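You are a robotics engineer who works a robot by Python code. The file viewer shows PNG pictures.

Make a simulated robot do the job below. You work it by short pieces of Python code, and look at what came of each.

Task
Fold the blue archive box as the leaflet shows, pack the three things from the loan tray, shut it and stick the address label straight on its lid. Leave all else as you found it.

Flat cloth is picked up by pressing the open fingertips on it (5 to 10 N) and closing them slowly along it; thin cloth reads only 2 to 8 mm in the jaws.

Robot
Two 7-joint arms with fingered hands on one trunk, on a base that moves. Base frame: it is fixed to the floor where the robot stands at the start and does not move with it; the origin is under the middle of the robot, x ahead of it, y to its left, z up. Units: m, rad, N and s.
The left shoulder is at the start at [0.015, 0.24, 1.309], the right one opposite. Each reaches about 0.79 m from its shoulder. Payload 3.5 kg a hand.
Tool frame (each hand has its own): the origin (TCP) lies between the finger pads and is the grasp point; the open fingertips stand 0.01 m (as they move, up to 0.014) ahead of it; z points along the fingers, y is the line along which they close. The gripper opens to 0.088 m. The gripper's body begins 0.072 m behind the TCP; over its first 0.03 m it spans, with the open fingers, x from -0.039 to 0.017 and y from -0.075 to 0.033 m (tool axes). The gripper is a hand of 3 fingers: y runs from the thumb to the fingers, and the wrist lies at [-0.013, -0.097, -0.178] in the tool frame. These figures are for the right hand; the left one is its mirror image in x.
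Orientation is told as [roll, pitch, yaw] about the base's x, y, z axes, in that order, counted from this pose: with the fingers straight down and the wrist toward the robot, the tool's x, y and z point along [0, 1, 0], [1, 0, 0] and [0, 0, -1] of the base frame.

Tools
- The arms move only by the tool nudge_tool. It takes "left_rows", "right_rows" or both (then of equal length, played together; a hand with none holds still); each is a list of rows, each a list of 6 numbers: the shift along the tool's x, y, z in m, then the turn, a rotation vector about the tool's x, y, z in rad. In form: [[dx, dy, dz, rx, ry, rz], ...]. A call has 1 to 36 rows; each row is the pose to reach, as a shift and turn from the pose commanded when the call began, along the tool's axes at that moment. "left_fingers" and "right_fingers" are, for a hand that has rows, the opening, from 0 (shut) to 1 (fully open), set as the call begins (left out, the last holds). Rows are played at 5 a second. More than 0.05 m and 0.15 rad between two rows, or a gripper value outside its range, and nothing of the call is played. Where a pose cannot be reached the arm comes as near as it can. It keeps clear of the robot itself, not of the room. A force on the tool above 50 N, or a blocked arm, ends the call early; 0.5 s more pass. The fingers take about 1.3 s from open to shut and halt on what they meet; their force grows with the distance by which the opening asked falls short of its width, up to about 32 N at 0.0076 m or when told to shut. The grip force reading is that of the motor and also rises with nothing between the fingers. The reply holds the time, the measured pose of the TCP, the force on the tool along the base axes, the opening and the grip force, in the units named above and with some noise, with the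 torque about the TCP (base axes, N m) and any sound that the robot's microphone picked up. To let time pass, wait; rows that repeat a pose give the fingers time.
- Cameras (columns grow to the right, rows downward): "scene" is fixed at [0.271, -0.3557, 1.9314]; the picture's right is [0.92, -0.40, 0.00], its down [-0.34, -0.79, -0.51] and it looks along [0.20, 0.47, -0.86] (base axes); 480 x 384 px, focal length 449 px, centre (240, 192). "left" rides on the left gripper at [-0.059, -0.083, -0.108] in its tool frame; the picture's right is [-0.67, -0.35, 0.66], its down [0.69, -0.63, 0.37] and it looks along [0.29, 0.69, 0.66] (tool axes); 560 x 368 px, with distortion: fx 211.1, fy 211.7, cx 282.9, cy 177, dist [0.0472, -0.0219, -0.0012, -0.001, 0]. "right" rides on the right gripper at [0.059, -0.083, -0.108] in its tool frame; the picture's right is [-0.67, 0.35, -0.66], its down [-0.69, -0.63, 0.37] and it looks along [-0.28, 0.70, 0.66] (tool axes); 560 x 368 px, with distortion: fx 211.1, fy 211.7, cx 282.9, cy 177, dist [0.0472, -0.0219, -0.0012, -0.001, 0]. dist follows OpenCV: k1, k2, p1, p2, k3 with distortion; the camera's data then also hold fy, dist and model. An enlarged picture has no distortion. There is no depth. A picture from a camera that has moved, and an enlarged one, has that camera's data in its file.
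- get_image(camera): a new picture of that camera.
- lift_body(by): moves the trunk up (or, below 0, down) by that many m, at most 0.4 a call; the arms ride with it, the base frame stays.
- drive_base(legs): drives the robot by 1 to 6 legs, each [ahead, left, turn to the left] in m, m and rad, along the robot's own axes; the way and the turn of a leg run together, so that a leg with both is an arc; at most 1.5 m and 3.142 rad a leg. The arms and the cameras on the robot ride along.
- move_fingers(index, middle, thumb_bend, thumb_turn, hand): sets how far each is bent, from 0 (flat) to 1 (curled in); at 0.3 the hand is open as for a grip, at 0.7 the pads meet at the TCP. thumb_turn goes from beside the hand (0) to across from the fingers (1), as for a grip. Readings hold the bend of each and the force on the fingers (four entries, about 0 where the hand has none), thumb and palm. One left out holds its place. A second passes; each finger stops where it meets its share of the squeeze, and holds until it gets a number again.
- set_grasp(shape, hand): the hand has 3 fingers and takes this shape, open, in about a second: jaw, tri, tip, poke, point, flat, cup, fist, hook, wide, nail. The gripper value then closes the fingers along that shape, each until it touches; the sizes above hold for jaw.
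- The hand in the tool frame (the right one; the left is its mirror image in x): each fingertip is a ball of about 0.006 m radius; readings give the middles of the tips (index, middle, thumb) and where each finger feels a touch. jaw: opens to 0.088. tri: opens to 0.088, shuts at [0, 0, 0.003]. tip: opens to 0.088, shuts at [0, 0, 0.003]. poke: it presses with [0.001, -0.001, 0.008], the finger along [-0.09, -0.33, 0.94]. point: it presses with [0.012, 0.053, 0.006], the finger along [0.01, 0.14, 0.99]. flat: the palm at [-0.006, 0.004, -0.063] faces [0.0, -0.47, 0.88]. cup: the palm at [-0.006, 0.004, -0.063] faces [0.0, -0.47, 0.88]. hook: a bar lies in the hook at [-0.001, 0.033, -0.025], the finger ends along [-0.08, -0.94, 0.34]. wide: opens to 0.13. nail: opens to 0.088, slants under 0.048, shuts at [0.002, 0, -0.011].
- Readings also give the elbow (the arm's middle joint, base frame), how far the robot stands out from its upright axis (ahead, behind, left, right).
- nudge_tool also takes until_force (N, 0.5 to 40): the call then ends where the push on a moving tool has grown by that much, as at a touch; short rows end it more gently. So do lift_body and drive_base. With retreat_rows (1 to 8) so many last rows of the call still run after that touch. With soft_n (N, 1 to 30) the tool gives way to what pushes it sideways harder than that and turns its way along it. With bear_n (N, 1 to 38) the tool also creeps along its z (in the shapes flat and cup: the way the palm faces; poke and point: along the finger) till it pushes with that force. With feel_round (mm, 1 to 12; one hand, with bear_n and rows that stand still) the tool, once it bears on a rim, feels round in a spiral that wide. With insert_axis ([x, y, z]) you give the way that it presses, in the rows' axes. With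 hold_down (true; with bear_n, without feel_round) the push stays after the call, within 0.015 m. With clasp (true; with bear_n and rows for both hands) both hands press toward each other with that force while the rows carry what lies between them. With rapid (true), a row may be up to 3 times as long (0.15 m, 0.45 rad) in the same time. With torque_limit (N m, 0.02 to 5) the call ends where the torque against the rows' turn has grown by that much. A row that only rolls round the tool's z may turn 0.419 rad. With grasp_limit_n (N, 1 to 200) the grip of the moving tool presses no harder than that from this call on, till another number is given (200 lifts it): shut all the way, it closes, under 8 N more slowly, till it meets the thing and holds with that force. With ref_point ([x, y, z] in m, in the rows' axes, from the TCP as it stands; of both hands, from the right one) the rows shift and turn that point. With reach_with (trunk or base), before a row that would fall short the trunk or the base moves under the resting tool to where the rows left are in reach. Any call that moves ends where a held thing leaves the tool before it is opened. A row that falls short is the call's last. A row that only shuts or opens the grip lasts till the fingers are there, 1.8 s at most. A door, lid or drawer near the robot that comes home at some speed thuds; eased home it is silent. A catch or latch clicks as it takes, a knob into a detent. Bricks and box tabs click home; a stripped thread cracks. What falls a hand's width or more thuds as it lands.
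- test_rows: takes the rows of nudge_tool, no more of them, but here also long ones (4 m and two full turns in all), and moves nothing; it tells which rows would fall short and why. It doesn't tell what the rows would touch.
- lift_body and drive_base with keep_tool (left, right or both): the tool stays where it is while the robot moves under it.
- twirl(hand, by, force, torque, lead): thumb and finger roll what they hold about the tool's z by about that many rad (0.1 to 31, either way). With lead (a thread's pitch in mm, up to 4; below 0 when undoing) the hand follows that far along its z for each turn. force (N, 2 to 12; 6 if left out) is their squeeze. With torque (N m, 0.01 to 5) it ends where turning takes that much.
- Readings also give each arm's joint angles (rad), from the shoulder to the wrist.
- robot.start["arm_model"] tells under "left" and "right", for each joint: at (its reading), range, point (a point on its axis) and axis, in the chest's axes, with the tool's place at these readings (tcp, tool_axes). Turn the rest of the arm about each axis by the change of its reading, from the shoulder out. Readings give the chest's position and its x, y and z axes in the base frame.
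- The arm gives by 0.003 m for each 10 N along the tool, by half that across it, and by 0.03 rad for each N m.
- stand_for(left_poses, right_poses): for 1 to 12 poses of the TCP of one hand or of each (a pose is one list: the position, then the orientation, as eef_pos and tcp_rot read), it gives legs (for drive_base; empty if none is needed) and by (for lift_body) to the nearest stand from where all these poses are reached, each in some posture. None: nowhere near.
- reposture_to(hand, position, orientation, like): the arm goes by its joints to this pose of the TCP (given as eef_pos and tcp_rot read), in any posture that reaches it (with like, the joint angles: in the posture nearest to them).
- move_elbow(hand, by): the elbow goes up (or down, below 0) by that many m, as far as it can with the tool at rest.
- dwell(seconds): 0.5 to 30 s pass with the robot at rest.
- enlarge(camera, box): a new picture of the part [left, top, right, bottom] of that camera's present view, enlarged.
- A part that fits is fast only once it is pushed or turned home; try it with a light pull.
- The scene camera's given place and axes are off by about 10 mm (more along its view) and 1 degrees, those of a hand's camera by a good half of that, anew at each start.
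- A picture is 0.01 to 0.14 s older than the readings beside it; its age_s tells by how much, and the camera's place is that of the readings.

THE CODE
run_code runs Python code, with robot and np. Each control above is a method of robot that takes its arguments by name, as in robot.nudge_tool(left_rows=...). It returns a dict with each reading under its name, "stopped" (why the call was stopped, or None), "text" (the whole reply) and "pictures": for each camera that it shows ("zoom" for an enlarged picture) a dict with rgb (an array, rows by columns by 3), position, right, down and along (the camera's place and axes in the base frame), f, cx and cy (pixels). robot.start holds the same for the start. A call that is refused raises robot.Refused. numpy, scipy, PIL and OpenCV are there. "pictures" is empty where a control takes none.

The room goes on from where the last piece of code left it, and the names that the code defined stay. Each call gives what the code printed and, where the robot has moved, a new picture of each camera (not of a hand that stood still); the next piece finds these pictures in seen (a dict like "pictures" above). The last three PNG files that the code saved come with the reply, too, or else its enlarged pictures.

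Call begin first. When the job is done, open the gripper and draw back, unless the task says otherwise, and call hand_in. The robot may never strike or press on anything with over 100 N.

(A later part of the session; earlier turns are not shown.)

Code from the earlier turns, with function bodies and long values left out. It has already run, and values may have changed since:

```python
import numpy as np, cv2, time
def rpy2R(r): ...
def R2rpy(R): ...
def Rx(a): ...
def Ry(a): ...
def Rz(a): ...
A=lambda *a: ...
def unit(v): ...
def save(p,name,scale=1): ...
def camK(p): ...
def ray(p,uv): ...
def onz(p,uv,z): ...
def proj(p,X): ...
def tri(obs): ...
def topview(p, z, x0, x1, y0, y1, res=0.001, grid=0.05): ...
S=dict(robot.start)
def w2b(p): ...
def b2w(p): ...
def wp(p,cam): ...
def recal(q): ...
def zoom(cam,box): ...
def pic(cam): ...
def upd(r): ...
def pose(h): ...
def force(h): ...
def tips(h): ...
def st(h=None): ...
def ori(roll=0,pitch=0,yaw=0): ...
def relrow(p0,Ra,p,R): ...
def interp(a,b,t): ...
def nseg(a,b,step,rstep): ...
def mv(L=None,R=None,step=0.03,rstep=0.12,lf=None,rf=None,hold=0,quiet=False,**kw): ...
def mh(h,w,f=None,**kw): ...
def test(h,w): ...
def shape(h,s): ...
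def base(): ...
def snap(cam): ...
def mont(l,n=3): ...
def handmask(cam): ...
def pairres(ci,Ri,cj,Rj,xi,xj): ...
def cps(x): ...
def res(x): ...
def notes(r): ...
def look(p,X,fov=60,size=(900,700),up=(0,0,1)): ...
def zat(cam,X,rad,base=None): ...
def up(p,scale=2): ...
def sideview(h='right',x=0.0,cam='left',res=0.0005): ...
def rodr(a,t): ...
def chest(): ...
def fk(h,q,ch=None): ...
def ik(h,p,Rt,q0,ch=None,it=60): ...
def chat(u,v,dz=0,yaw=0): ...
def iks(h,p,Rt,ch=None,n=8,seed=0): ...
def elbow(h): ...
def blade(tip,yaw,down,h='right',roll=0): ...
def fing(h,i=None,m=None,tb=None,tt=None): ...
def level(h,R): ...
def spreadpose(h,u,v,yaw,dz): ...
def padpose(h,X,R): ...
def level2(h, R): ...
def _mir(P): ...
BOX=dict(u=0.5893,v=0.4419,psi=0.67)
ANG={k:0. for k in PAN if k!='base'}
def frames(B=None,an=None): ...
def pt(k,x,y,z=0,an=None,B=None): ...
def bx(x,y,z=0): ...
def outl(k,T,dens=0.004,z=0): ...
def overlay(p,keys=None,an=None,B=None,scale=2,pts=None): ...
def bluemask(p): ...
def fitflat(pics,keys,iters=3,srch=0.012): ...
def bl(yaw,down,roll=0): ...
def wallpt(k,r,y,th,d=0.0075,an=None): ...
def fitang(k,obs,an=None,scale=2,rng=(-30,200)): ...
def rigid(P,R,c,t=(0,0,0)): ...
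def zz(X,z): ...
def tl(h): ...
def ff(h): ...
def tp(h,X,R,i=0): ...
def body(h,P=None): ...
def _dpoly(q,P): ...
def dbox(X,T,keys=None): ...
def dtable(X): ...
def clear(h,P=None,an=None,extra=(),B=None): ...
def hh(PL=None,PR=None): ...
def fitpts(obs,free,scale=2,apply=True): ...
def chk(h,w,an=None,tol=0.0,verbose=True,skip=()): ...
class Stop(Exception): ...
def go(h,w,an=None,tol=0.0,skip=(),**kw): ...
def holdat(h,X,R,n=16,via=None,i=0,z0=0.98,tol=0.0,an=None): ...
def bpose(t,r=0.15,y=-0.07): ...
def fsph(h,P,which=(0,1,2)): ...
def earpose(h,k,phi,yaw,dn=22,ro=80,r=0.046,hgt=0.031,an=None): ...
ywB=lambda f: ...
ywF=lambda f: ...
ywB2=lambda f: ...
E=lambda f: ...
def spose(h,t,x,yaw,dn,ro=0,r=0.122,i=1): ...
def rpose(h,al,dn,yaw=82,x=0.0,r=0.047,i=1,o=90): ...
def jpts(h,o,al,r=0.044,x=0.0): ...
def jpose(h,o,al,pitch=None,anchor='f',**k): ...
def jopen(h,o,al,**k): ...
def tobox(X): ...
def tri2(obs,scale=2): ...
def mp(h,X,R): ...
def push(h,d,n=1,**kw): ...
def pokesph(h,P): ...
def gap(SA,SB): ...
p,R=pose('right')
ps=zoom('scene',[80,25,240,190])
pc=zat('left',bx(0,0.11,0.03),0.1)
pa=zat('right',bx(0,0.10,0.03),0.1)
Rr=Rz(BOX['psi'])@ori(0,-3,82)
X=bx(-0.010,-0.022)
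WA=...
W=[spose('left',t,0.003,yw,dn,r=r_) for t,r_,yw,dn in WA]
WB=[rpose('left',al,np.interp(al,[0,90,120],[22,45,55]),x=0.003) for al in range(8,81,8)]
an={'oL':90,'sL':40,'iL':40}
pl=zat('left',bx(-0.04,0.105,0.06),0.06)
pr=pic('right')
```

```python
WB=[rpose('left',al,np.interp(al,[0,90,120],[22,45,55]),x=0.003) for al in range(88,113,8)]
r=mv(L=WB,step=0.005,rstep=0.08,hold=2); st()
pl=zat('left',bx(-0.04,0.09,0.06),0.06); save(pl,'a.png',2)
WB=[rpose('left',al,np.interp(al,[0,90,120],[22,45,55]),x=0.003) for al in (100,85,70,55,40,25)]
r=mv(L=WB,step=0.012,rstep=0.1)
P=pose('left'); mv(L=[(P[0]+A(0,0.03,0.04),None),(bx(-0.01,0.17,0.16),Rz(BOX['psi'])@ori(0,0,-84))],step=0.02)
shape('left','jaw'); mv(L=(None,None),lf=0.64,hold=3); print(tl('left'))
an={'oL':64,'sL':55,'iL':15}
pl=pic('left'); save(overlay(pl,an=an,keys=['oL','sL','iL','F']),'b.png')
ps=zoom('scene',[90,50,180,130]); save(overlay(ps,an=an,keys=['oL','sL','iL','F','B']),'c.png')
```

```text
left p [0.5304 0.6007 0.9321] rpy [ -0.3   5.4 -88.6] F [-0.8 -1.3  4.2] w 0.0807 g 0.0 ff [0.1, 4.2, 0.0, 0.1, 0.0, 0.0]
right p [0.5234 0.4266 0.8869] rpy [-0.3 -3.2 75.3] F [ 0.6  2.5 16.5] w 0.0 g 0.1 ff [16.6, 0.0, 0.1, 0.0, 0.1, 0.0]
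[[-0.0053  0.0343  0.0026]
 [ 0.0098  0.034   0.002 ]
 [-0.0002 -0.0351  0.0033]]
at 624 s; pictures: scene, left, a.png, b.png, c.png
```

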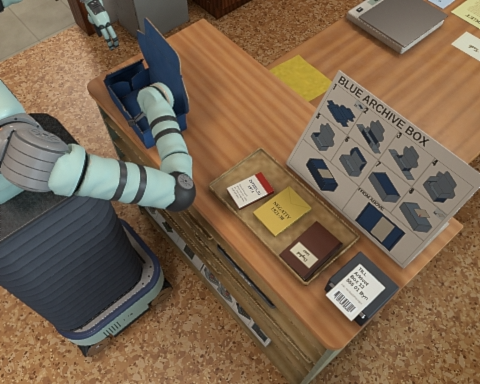

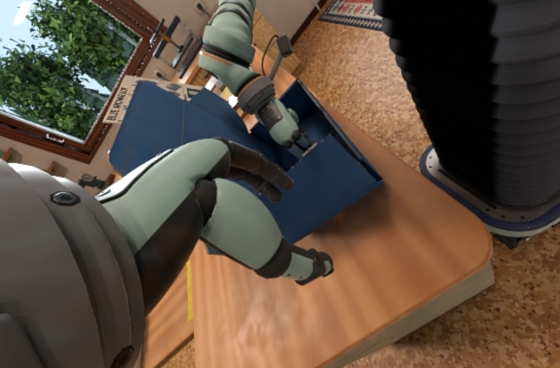

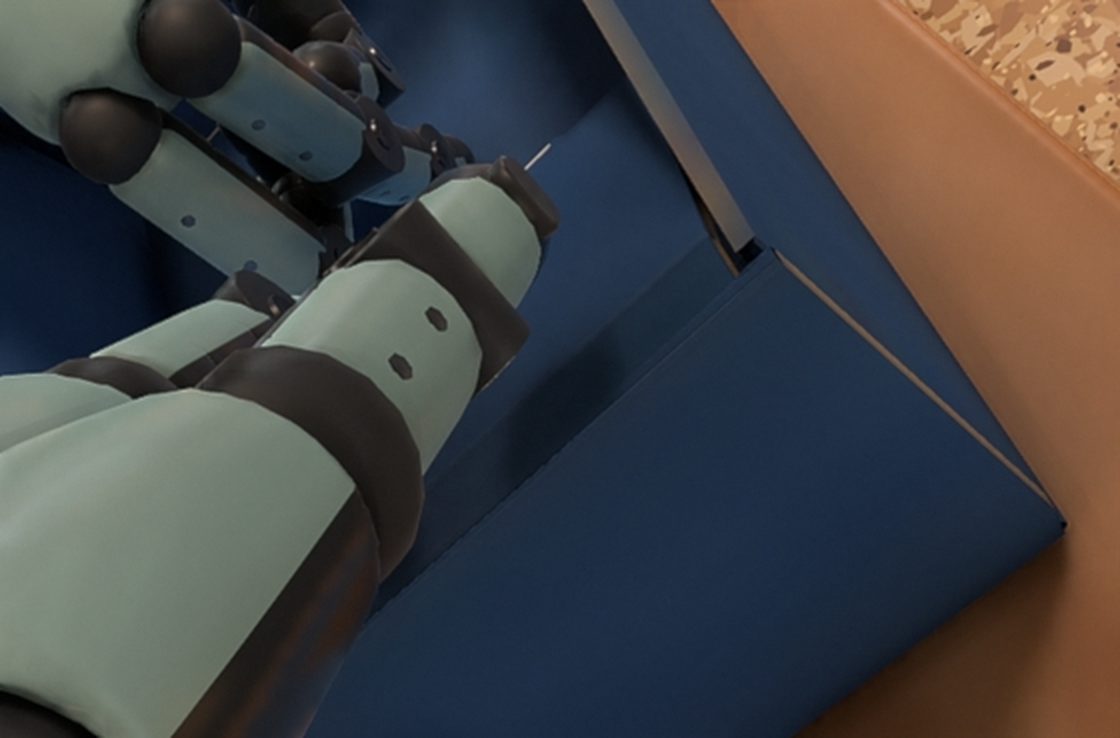

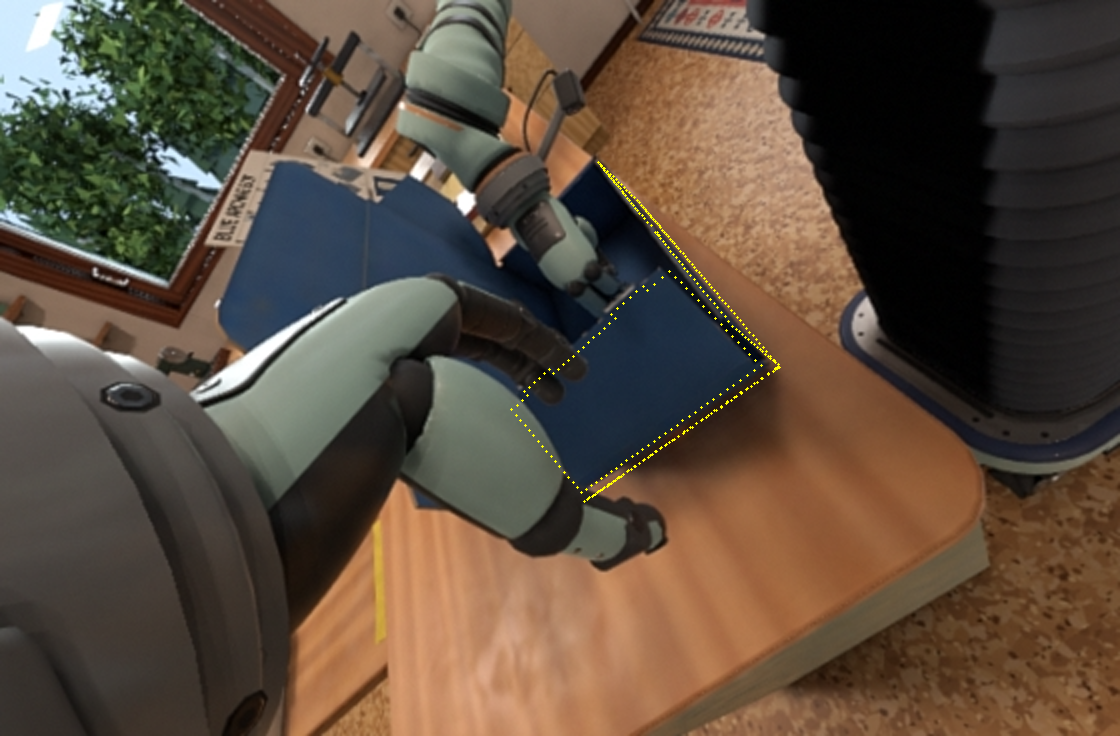

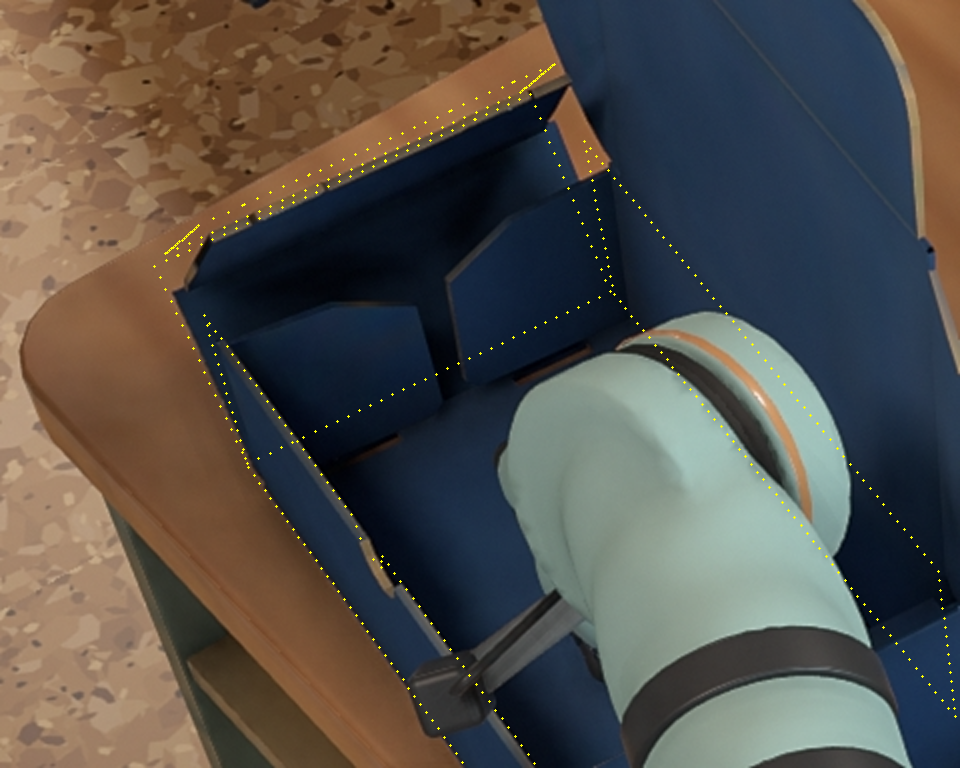

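```python
import inspect
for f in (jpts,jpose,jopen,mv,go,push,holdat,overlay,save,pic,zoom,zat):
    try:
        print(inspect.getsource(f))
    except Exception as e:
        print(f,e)
print(BOX,ANG)
st('left');st('right')
p=pic('scene'); save(p,'s.png',2)
p=pic('left'); save(p,'l.png',2)
p=pic('right'); save(p,'r.png',2)
```

```text
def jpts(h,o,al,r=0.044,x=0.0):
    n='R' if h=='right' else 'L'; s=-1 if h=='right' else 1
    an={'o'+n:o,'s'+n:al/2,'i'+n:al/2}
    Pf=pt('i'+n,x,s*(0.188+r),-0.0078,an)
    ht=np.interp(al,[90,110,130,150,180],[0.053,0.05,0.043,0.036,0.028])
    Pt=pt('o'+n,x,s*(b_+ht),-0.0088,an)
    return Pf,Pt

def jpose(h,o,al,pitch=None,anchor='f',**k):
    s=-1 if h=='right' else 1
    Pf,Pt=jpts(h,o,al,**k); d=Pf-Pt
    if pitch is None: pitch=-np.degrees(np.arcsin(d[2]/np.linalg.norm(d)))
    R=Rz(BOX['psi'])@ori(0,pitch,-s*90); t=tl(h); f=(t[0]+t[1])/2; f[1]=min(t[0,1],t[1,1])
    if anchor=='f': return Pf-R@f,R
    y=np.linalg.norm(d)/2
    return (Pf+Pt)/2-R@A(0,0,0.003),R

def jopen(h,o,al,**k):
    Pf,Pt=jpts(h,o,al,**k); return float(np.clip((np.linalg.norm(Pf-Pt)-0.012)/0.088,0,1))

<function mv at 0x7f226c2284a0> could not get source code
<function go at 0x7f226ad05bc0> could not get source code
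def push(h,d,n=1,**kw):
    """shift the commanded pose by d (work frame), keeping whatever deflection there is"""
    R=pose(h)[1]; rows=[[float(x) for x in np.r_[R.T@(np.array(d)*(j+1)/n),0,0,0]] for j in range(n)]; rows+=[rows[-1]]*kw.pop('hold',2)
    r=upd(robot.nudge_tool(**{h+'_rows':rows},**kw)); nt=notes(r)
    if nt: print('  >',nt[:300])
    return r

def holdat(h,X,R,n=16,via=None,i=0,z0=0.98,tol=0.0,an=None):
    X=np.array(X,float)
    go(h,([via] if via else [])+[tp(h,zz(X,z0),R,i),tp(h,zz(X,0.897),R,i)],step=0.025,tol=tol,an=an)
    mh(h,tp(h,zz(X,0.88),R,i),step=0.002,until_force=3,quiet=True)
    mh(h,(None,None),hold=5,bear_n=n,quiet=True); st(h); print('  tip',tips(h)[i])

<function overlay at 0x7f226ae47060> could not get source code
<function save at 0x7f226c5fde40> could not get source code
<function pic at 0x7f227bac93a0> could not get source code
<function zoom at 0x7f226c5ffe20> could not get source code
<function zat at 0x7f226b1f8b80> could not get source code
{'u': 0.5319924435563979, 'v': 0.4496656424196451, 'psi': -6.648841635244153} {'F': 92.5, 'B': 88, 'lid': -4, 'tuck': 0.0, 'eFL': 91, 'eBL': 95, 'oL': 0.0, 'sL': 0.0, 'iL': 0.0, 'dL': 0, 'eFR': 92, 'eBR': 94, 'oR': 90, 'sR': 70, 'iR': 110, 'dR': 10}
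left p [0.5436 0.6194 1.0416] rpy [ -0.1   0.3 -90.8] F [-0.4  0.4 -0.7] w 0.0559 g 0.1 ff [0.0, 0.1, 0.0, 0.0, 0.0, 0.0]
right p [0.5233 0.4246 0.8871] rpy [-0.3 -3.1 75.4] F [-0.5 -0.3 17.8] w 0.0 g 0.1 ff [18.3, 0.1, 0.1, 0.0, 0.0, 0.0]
at 624 s; pictures: s.png, l.png, r.png
```

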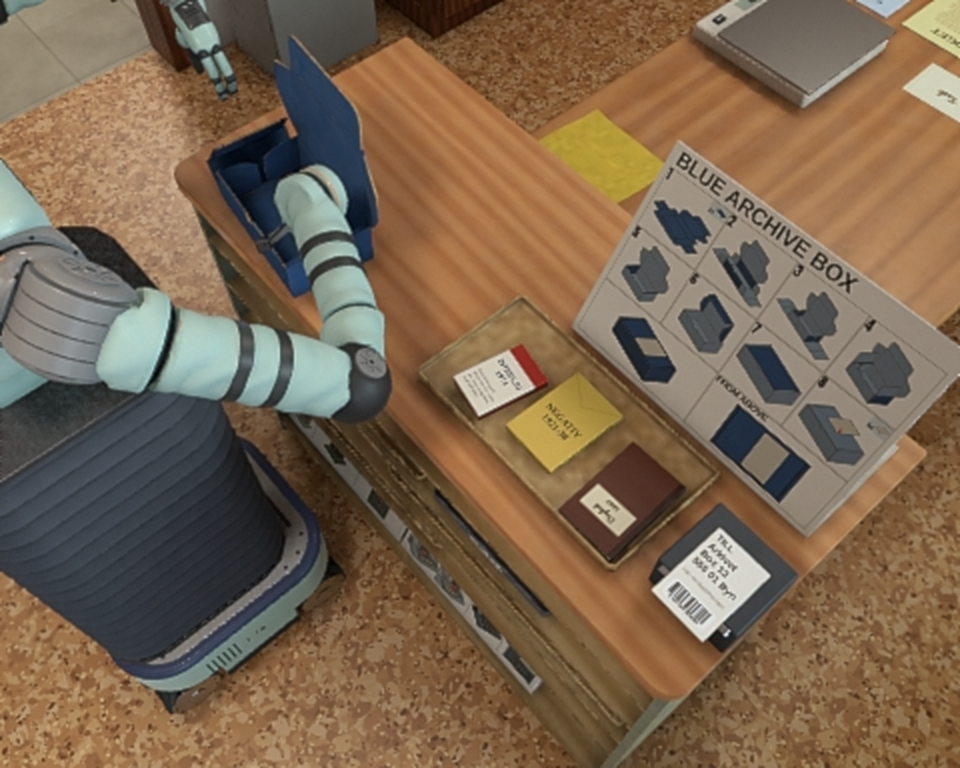

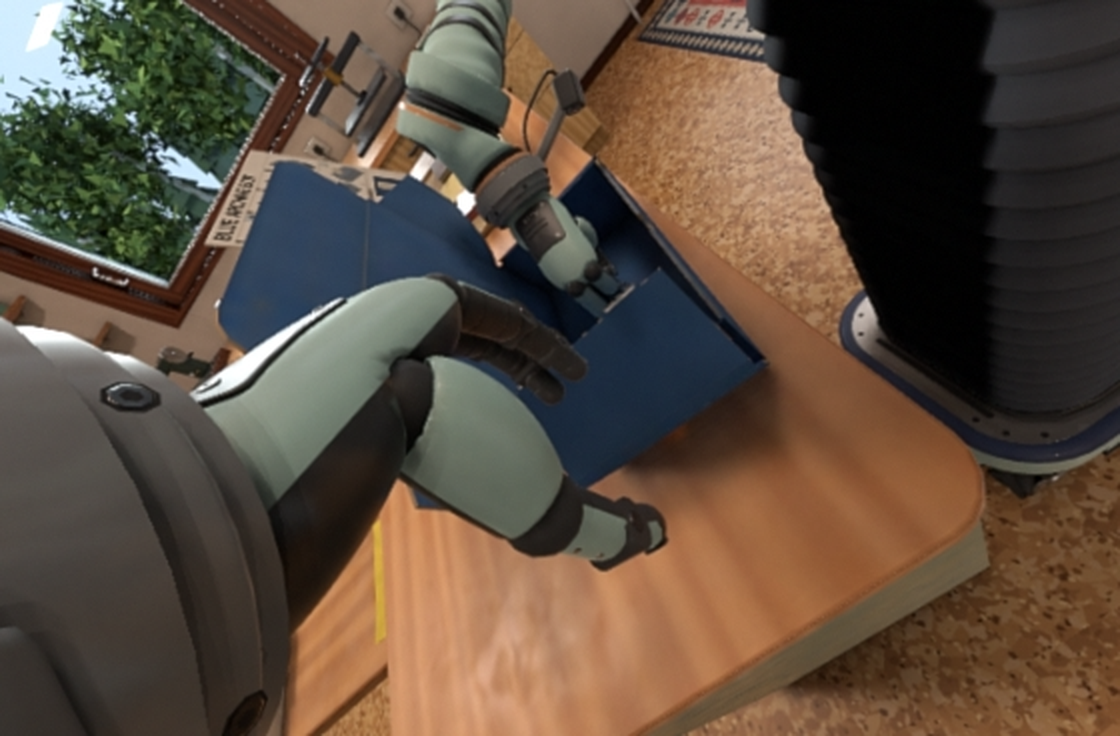

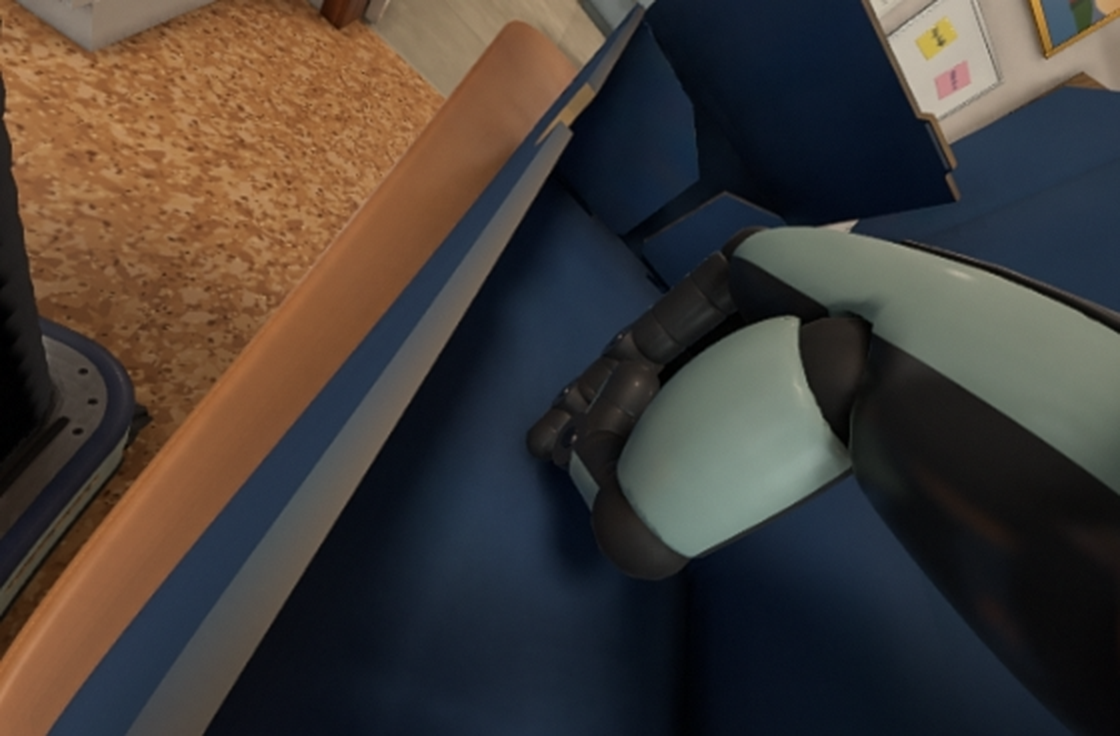

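```python
an={'oL':64,'sL':50,'iL':20}
P=jpose('left',55,55,-25)
print(P[0], tl('left'), jopen('left',55,55), [round(jopen('left',90,a),2) for a in (88,96,110,124,138,150,160,170)])
for o,al in ((55,55),(64,68),(72,70),(80,74),(86,80),(90,88)):
    Q=jpose('left',o,al,-25); t=tl('left'); Tt=[tobox(Q[0]+Q[1]@x) for x in t]
    print(o,al,np.round(Tt[0],3),np.round(Tt[2],3),np.round([tobox(x) for x in jpts('left',o,al)],3).tolist(),hh(Q,None))
print(chk('left',[(P[0]+A(0,0.02,0.03),P[1]),P],an=an))
im=overlay(pic('left'),['oL','sL','iL','F','eFL'],an); save(im,'l.png',1)
im=overlay(pic('right'),['oL','sL','iL','F','eFL','eBL','base'],an); save(im,'r.png',1)
```

```text
[0.5502 0.6256 0.9767] [[-0.0053  0.0343  0.0026]
 [ 0.0098  0.034   0.002 ]
 [-0.0002 -0.0351  0.0033]] 0.6508191320905462 [0.6, 0.58, 0.55, 0.5, 0.43, 0.36, 0.29, 0.21]
55 55 [-0.008  0.145  0.107] [-0.002  0.207  0.077] [[-0.0, 0.145, 0.108], [-0.0, 0.149, 0.038]] (0.187, 'knI', 'knI')
64 68 [-0.008  0.118  0.107] [-0.002  0.18   0.077] [[-0.0, 0.118, 0.107], [-0.0, 0.143, 0.044]] (0.163, 'knI', 'knI')
72 70 [-0.008  0.101  0.106] [-0.002  0.164  0.076] [[0.0, 0.102, 0.106], [0.0, 0.137, 0.048]] (0.148, 'knI', 'knI')
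80 74 [-0.008  0.085  0.101] [-0.002  0.147  0.071] [[-0.0, 0.085, 0.101], [0.0, 0.13, 0.051]] (0.132, 'knI', 'knI')
86 80 [-0.008  0.072  0.093] [-0.002  0.134  0.063] [[-0.0, 0.072, 0.093], [0.0, 0.124, 0.052]] (0.117, 'knI', 'knI')
90 88 [-0.008  0.063  0.084] [-0.002  0.126  0.054] [[0.0, 0.064, 0.084], [0.0, 0.121, 0.053]] (0.105, 'knI', 'knI')
left clearance (0.062, 'knM', 'dL', 1) ok
True
at 624 s; pictures: scene, l.png, r.png
```

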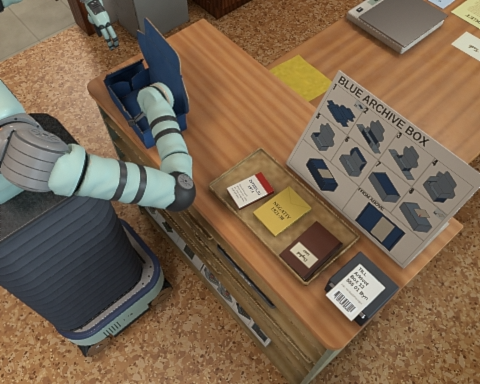

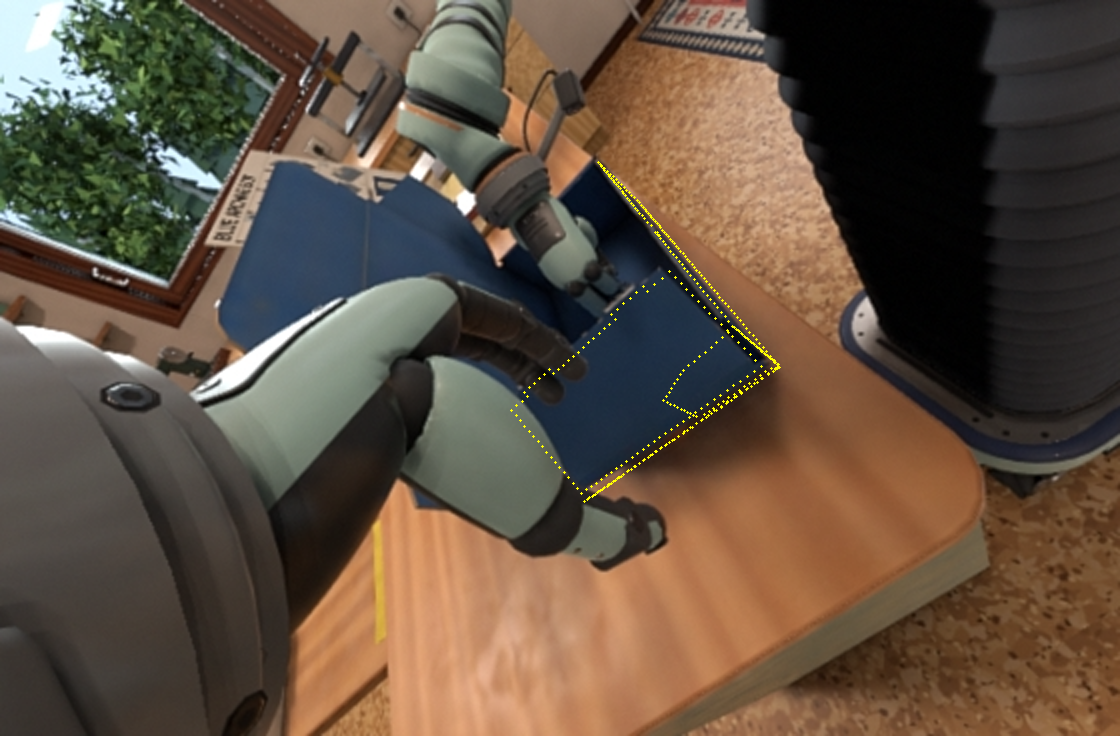

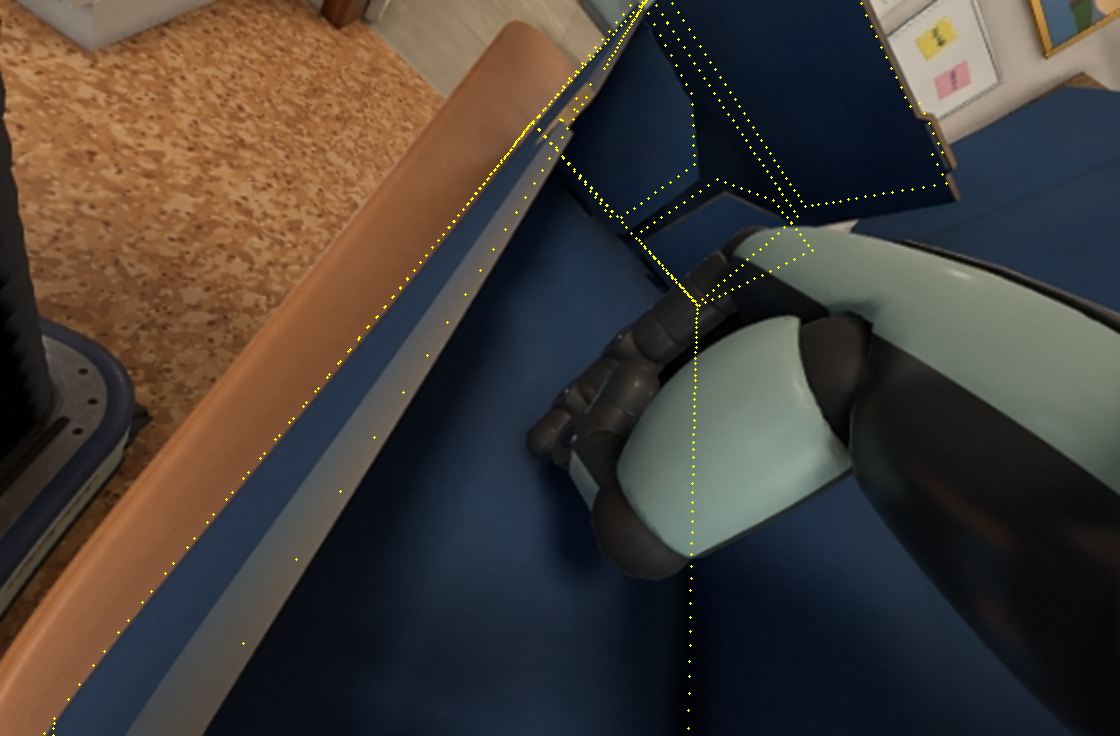

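```python
BOX['v']-=0.0035
ANG.update(an)
P=jpose('left',55,55,-25)
go('left',[(P[0]+A(0,0.02,0.03),P[1]),P],step=0.02)
W=[jpose('left',o,al,-25) for o,al in ((64,68),(72,70),(80,74),(86,80),(90,88))]+[jpose('left',90,96,-22)]
for w in W:
    r=mv(L=w,step=0.006,hold=1); print(np.round(force('left'),1),ff('left'),np.round(force('right'),1))
    if r['stopped']: break
st()
ANG.update(oL=90,sL=60,iL=36)
im=overlay(pic('left'),['oL','sL','iL','F']); save(im,'l.png',1)
im=overlay(pic('right'),['oL','sL','iL','F','base']); save(im,'r.png',1)
```

```text
[ 0.1  0.6 -0.5] [0.0, 0.0, 0.1, 0.1, 0.1, 0.1] [-1.3 -1.3 18.8]
[-0.4 -0.2 -0.1] [0.3, 0.0, 0.0, 0.0, 0.0, 0.0] [-0.3 -0.  19.1]
[-1.   0.3  0.5] [0.1, 0.3, 0.0, 0.1, 0.0, 0.1] [-1.  0. 16.]
[0.6 0.2 0.3] [0.1, 0.6, 0.0, 0.0, 0.0, 0.1] [ 1.4  0.6 16.9]
[-0.1  0.6  0.4] [0.1, 0.6, 0.0, 0.1, 0.0, 0.1] [ 0.1  0.2 17.2]
[0.1 0.2 0.8] [0.0, 1.3, 0.0, 0.0, 0.0, 0.0] [ 1.5  1.5 16.9]
left p [0.5399 0.5415 0.9479] rpy [  0.  -22.1 -96.8] F [0.1 0.2 0.8] w 0.0569 g 0.0 ff [0.0, 1.3, 0.0, 0.0, 0.0, 0.0]
right p [0.523  0.4255 0.8867] rpy [-0.3 -3.1 75.5] F [ 1.5  1.5 16.9] w 0.0 g 0.1 ff [17.5, 0.1, 0.0, 0.0, 0.0, 0.1]
at 633 s; pictures: scene, left, l.png, r.png
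```

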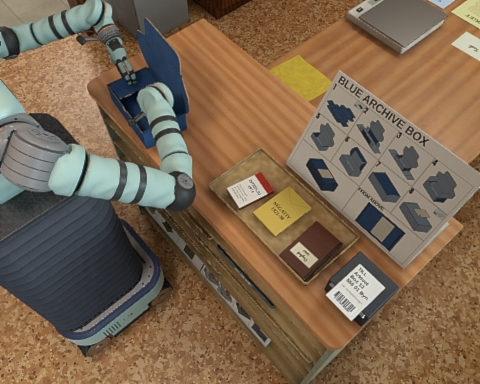

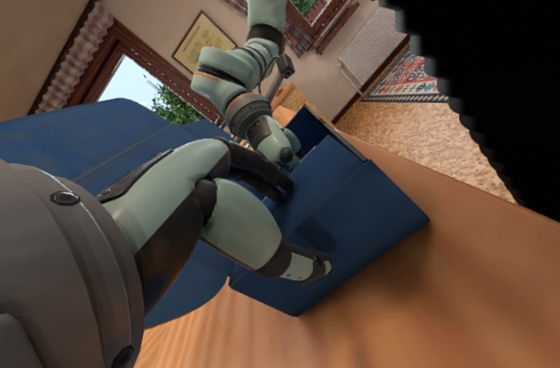

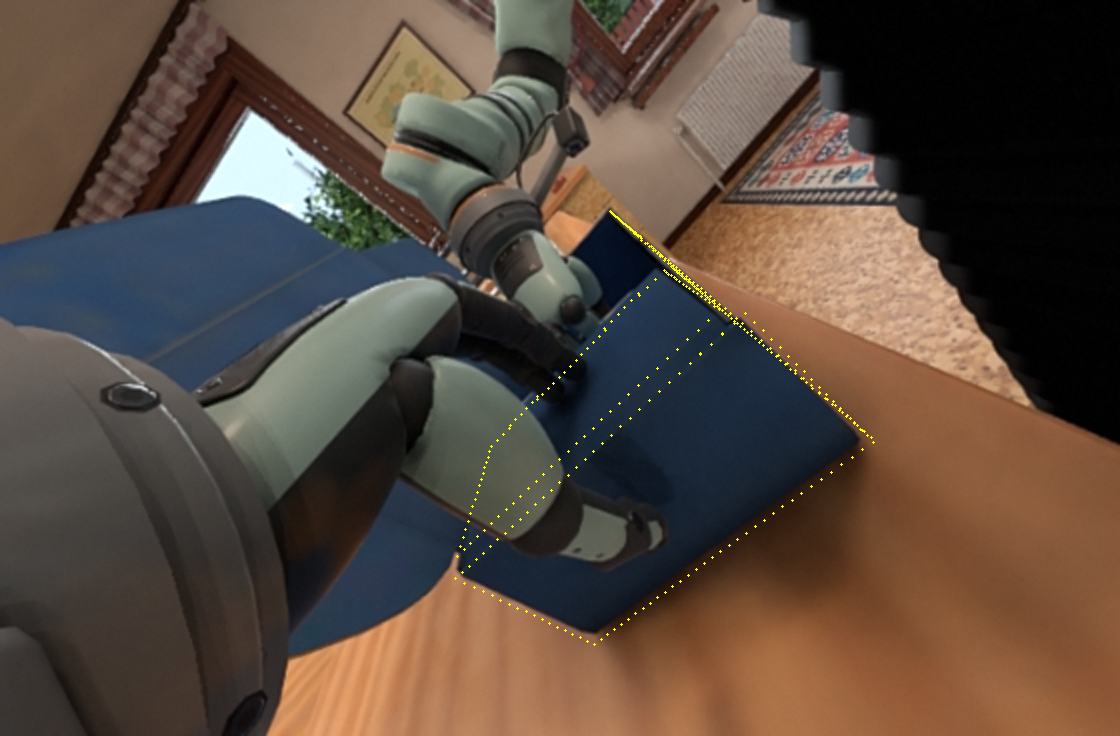

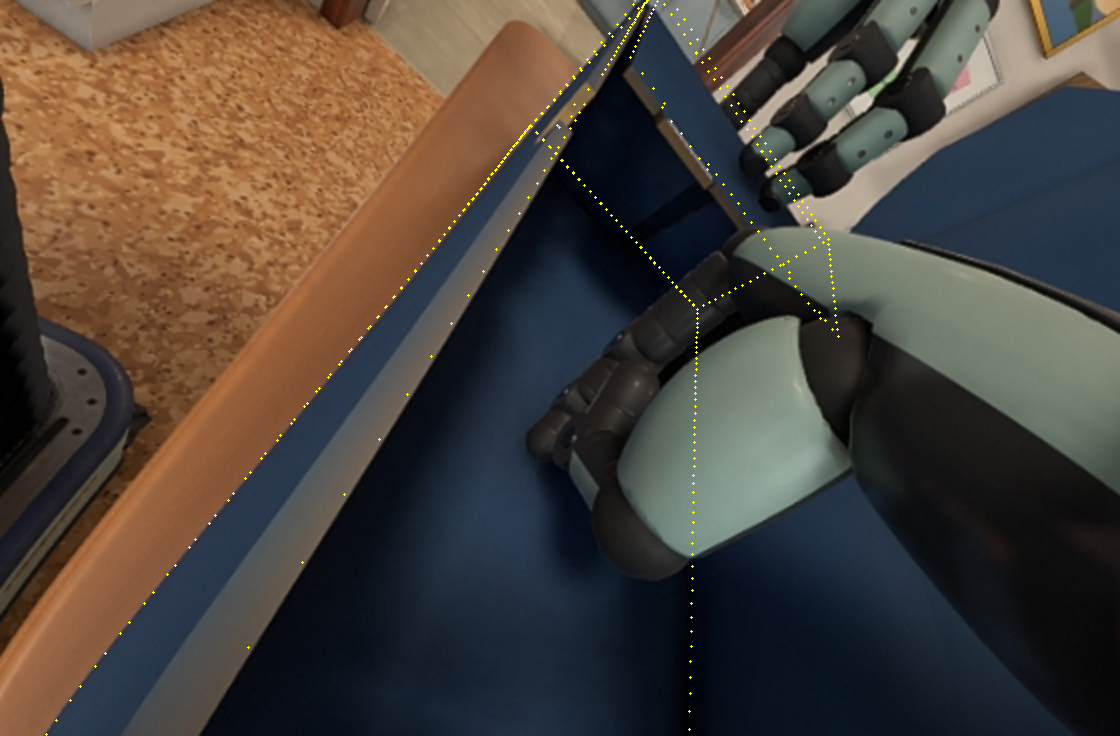

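```python
BOX['v']-=0.0015
for al in (110,124,138,150):
    P=jpose('left',90,al,anchor='m')
    r=mv(L=P,lf=jopen('left',90,al),step=0.004,rstep=0.05,hold=2,grasp_limit_n=12)
    print(al,np.round(force('left'),1),ff('left'),S['left_width'],np.round(force('right'),1),np.round([tobox(x) for x in tips('left')],3).tolist())
    if r['stopped']: break
ANG.update(oL=90,sL=80,iL=70)
im=overlay(pic('left'),['oL','sL','iL','F']); save(im,'l.png',1)
im=overlay(pic('right'),['oL','sL','iL','F','base']); save(im,'r.png',1)
```

```text
110 [-0.6  0.6  1.7] [0.1, 1.1, 0.0, 0.1, 0.0, 0.0] 0.0494 [-0.5  0.6 18.1] [[-0.004, 0.061, 0.066], [0.011, 0.06, 0.065], [0.001, 0.12, 0.051]]
124 [ 0.2 -0.3  2. ] [0.3, 2.1, 0.0, 0.1, 0.0, 0.0] 0.0436 [ 1.   2.1 19.1] [[-0.003, 0.066, 0.055], [0.01, 0.064, 0.055], [0.001, 0.122, 0.046]]
138 [-0.2 -2.2  3.4] [1.4, 1.4, 0.0, 0.0, 0.0, 0.0] 0.0375 [ 0.3  0.7 18. ] [[-0.006, 0.071, 0.044], [0.009, 0.071, 0.044], [0.0, 0.119, 0.04]]
150 [ 0.2 -2.   2.1] [1.3, 1.7, 0.0, 0.0, 0.0, 0.0] 0.0321 [-0.2  0.2 17.6] [[-0.006, 0.076, 0.038], [0.009, 0.076, 0.037], [-0.0, 0.12, 0.038]]
at 637 s; pictures: scene, left, l.png, r.png
```

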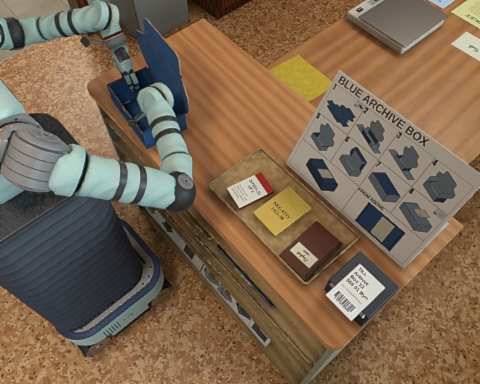

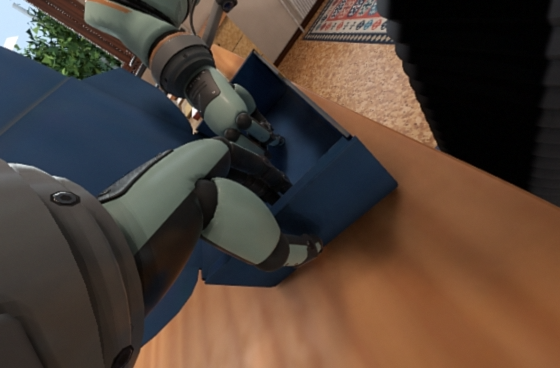

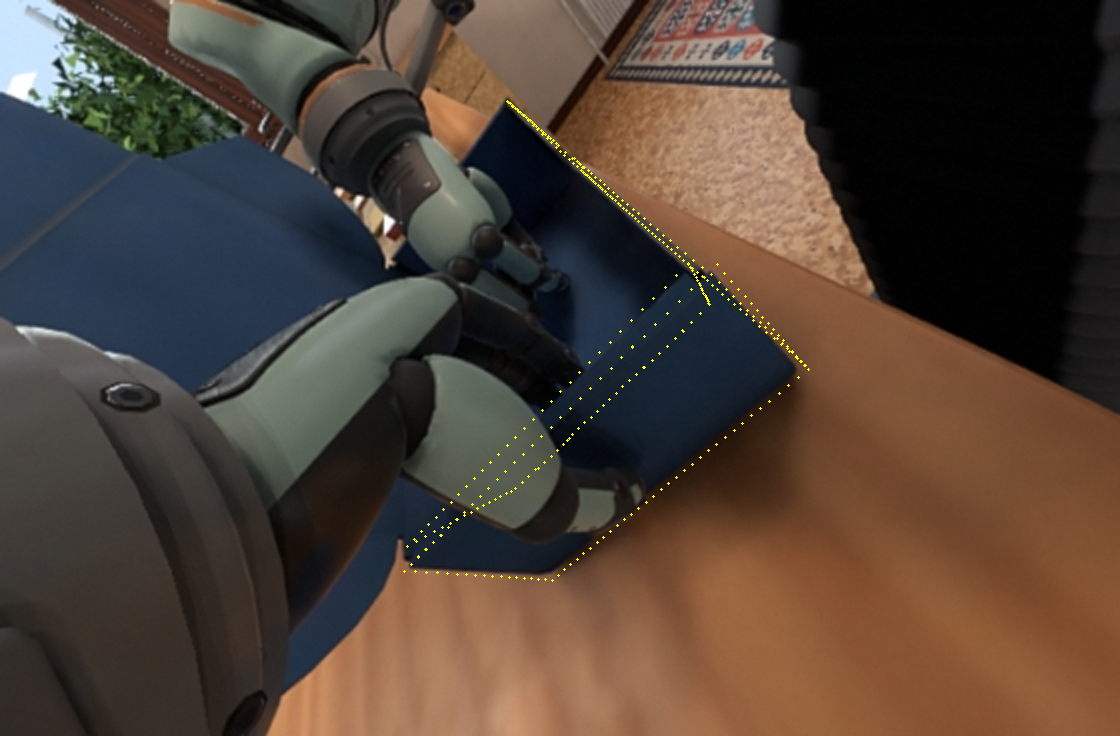

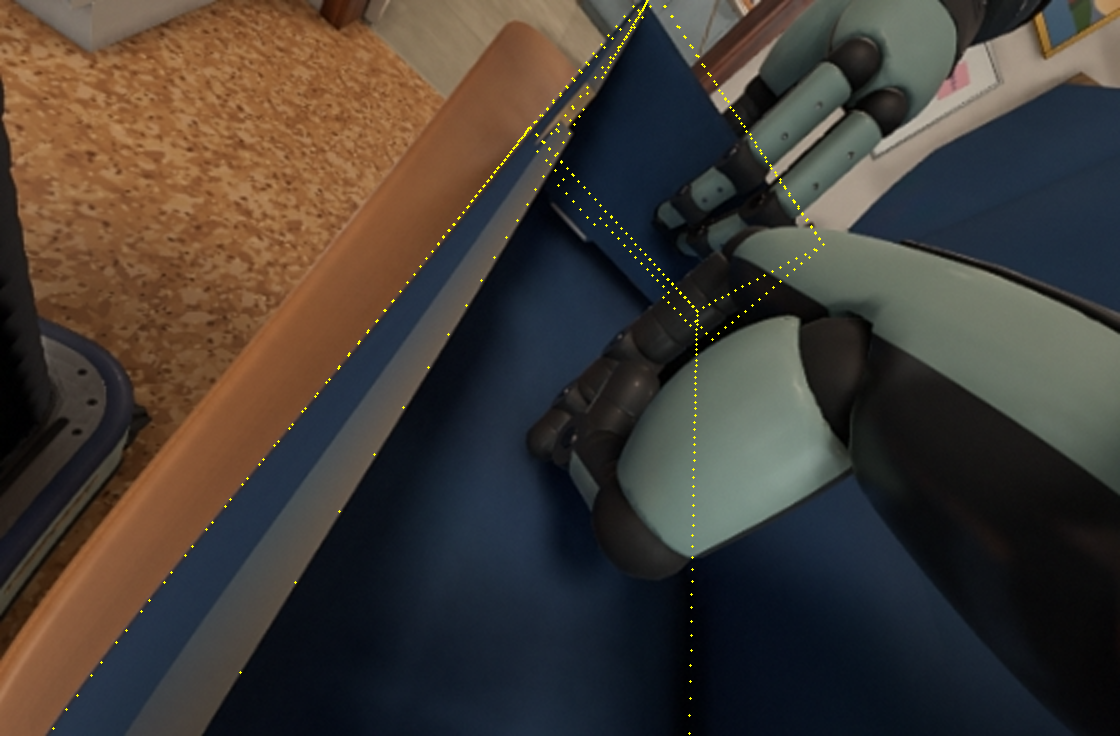

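```python
for al in (160,170):
    P=jpose('left',90,al,anchor='m')
    r=mv(L=P,lf=jopen('left',90,al),step=0.004,rstep=0.05,hold=2,grasp_limit_n=12)
    print(al,np.round(force('left'),1),ff('left'),S['left_width'],np.round(force('right'),1),np.round([tobox(x) for x in tips('left')],3).tolist())
    if r['stopped']: break
P=jpose('left',90,178,anchor='m')
r=mv(L=P,lf=0.13,step=0.002,rstep=0.05,hold=3,grasp_limit_n=14); st('left')
r=mv(L=(None,None),lf=0,hold=4,grasp_limit_n=18); st(); print(np.round([tobox(x) for x in tips('left')],3).tolist())
ANG.update(oL=90,sL=90,iL=90)
save(zoom('right',[230,0,440,170]),'r.png',2)
save(zoom('left',[260,80,440,230]),'l.png',2)
```

```text
160 [-1.6 -4.1  3.1] [2.1, 2.1, 0.0, 0.0, 0.0, 0.1] 0.0268 [-0.2  1.3 17.5] [[-0.005, 0.082, 0.032], [0.01, 0.082, 0.031], [0.0, 0.116, 0.035]]
   left off target by 0.0040 m 0.4 deg
170 [-0.4 -9.8  6.3] [9.3, 6.5, 0.0, 0.0, 5.0, 0.1] 0.0255 [-1.   1.5 19. ] [[-0.004, 0.083, 0.032], [0.011, 0.083, 0.031], [0.0, 0.113, 0.035]]
   left off target by 0.0053 m 0.7 deg
left p [0.5441 0.5476 0.9147] rpy [  0.3   4.4 -96.7] F [ -1.7 -15.2  16.9] w 0.026 g 14.2 ff [13.9, 12.5, 0.0, 0.0, 6.5, 0.0]
left p [0.5439 0.5476 0.9148] rpy [  0.2   4.3 -96.7] F [ -0.7 -14.3  16.3] w 0.0254 g 18.5 ff [15.4, 12.6, 0.0, 0.1, 8.9, 0.0]
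right p [0.5227 0.4244 0.8875] rpy [-0.3 -3.5 75.2] F [ 1.4  2.8 18.6] w 0.0 g 0.0 ff [18.6, 0.1, 0.1, 0.0, 0.0, 0.0]
[[-0.004, 0.083, 0.028], [0.009, 0.081, 0.029], [0.0, 0.112, 0.034]]
at 642 s; pictures: scene, left, r.png, l.png
```

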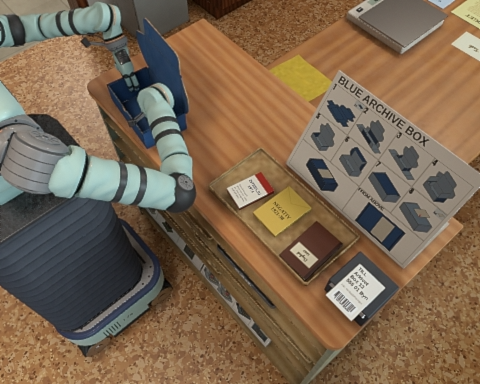

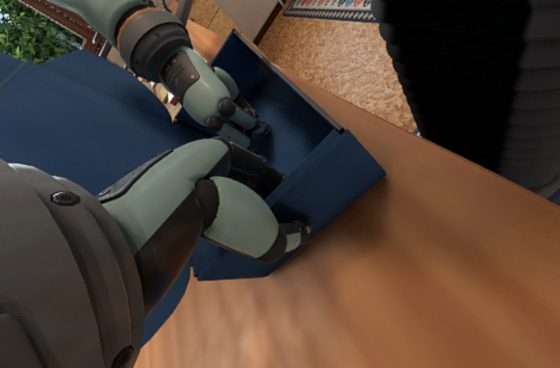

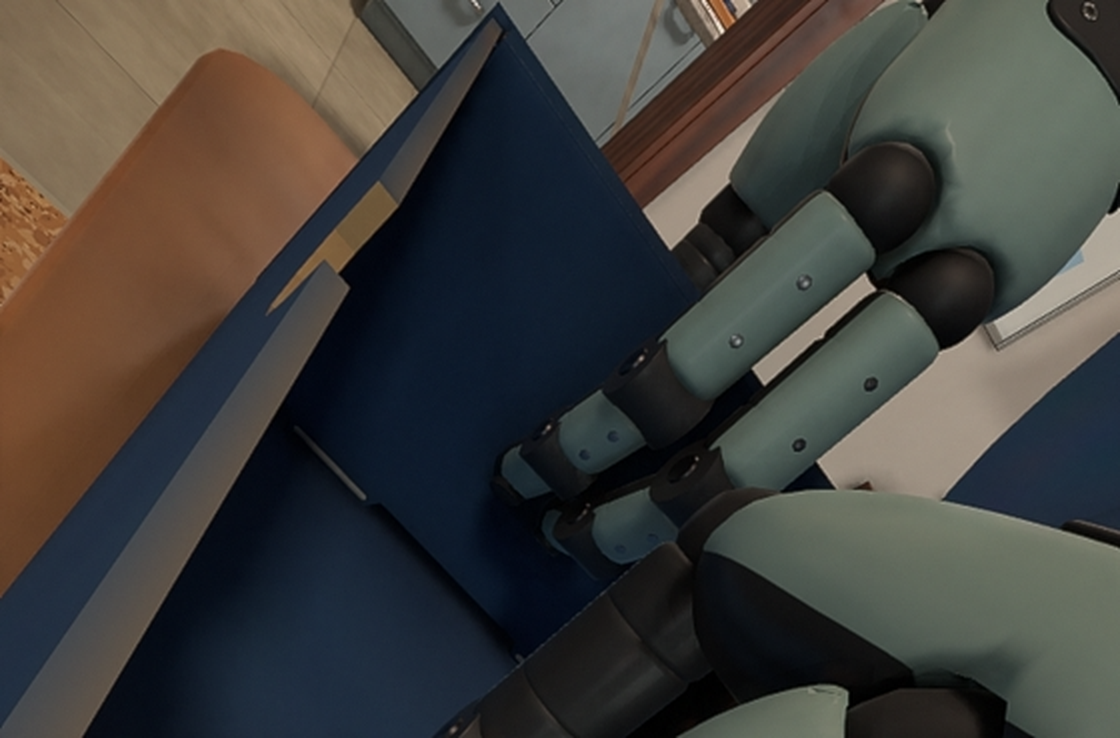

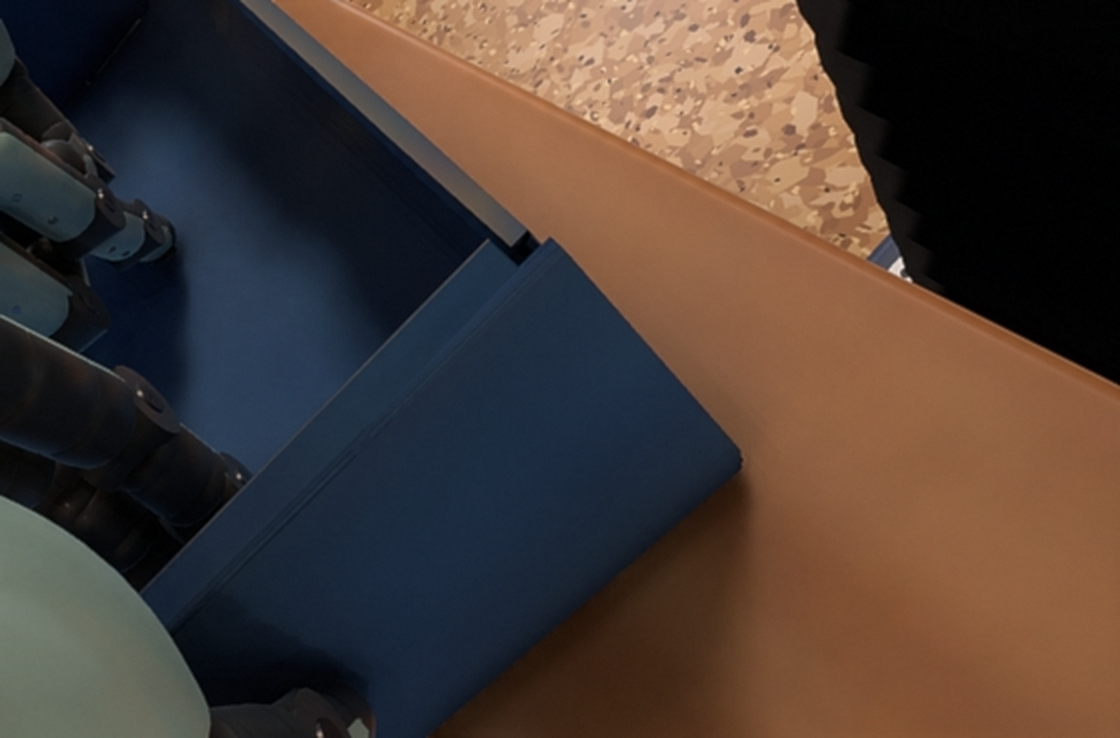

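```python
for i in range(5):
    F=force('left')
    r=push('left',(0,np.clip(F[1]*0.00012,-0.0015,0.0015),0.0018),1,hold=3)
    print(np.round(force('left'),1),ff('left'),S['left_width'],np.round(force('right'),1),np.round([tobox(x) for x in tips('left')],3).tolist())
    if force('left')[2]<-3 or 'click' in r['text']: break
save(zoom('right',[230,0,440,170]),'r.png',2)
save(zoom('left',[260,80,440,230]),'l.png',2)
```

```text
[ -1.8 -12.4  13.9] [15.0, 10.5, 0.1, 0.1, 9.2, 0.1] 0.0252 [ 1.   3.3 17.5] [[-0.004, 0.083, 0.028], [0.009, 0.081, 0.029], [0.0, 0.112, 0.034]]
[ -0.4 -11.1   8.8] [14.3, 9.0, 0.1, 0.1, 10.5, 0.0] 0.024 [ 1.5  3.4 18.5] [[-0.005, 0.083, 0.029], [0.009, 0.081, 0.029], [0.0, 0.113, 0.034]]
[-3.4 -9.3  5.8] [12.9, 8.1, 0.1, 0.0, 10.9, 0.0] 0.0239 [ 0.3  2.3 17.1] [[-0.005, 0.084, 0.03], [0.01, 0.084, 0.03], [-0.001, 0.114, 0.034]]
[-0.6 -6.   3.6] [11.4, 6.7, 0.1, 0.0, 11.3, 0.1] 0.0229 [-0.6  1.4 19. ] [[-0.005, 0.086, 0.031], [0.01, 0.083, 0.03], [-0.0, 0.114, 0.035]]
[ 1.  -4.6 -0.4] [9.9, 6.4, 0.0, 0.0, 11.2, 0.0] 0.0227 [-1.6  0.6 19.3] [[-0.004, 0.084, 0.032], [0.009, 0.084, 0.032], [-0.0, 0.114, 0.036]]
at 647 s; pictures: scene, r.png, l.png
```

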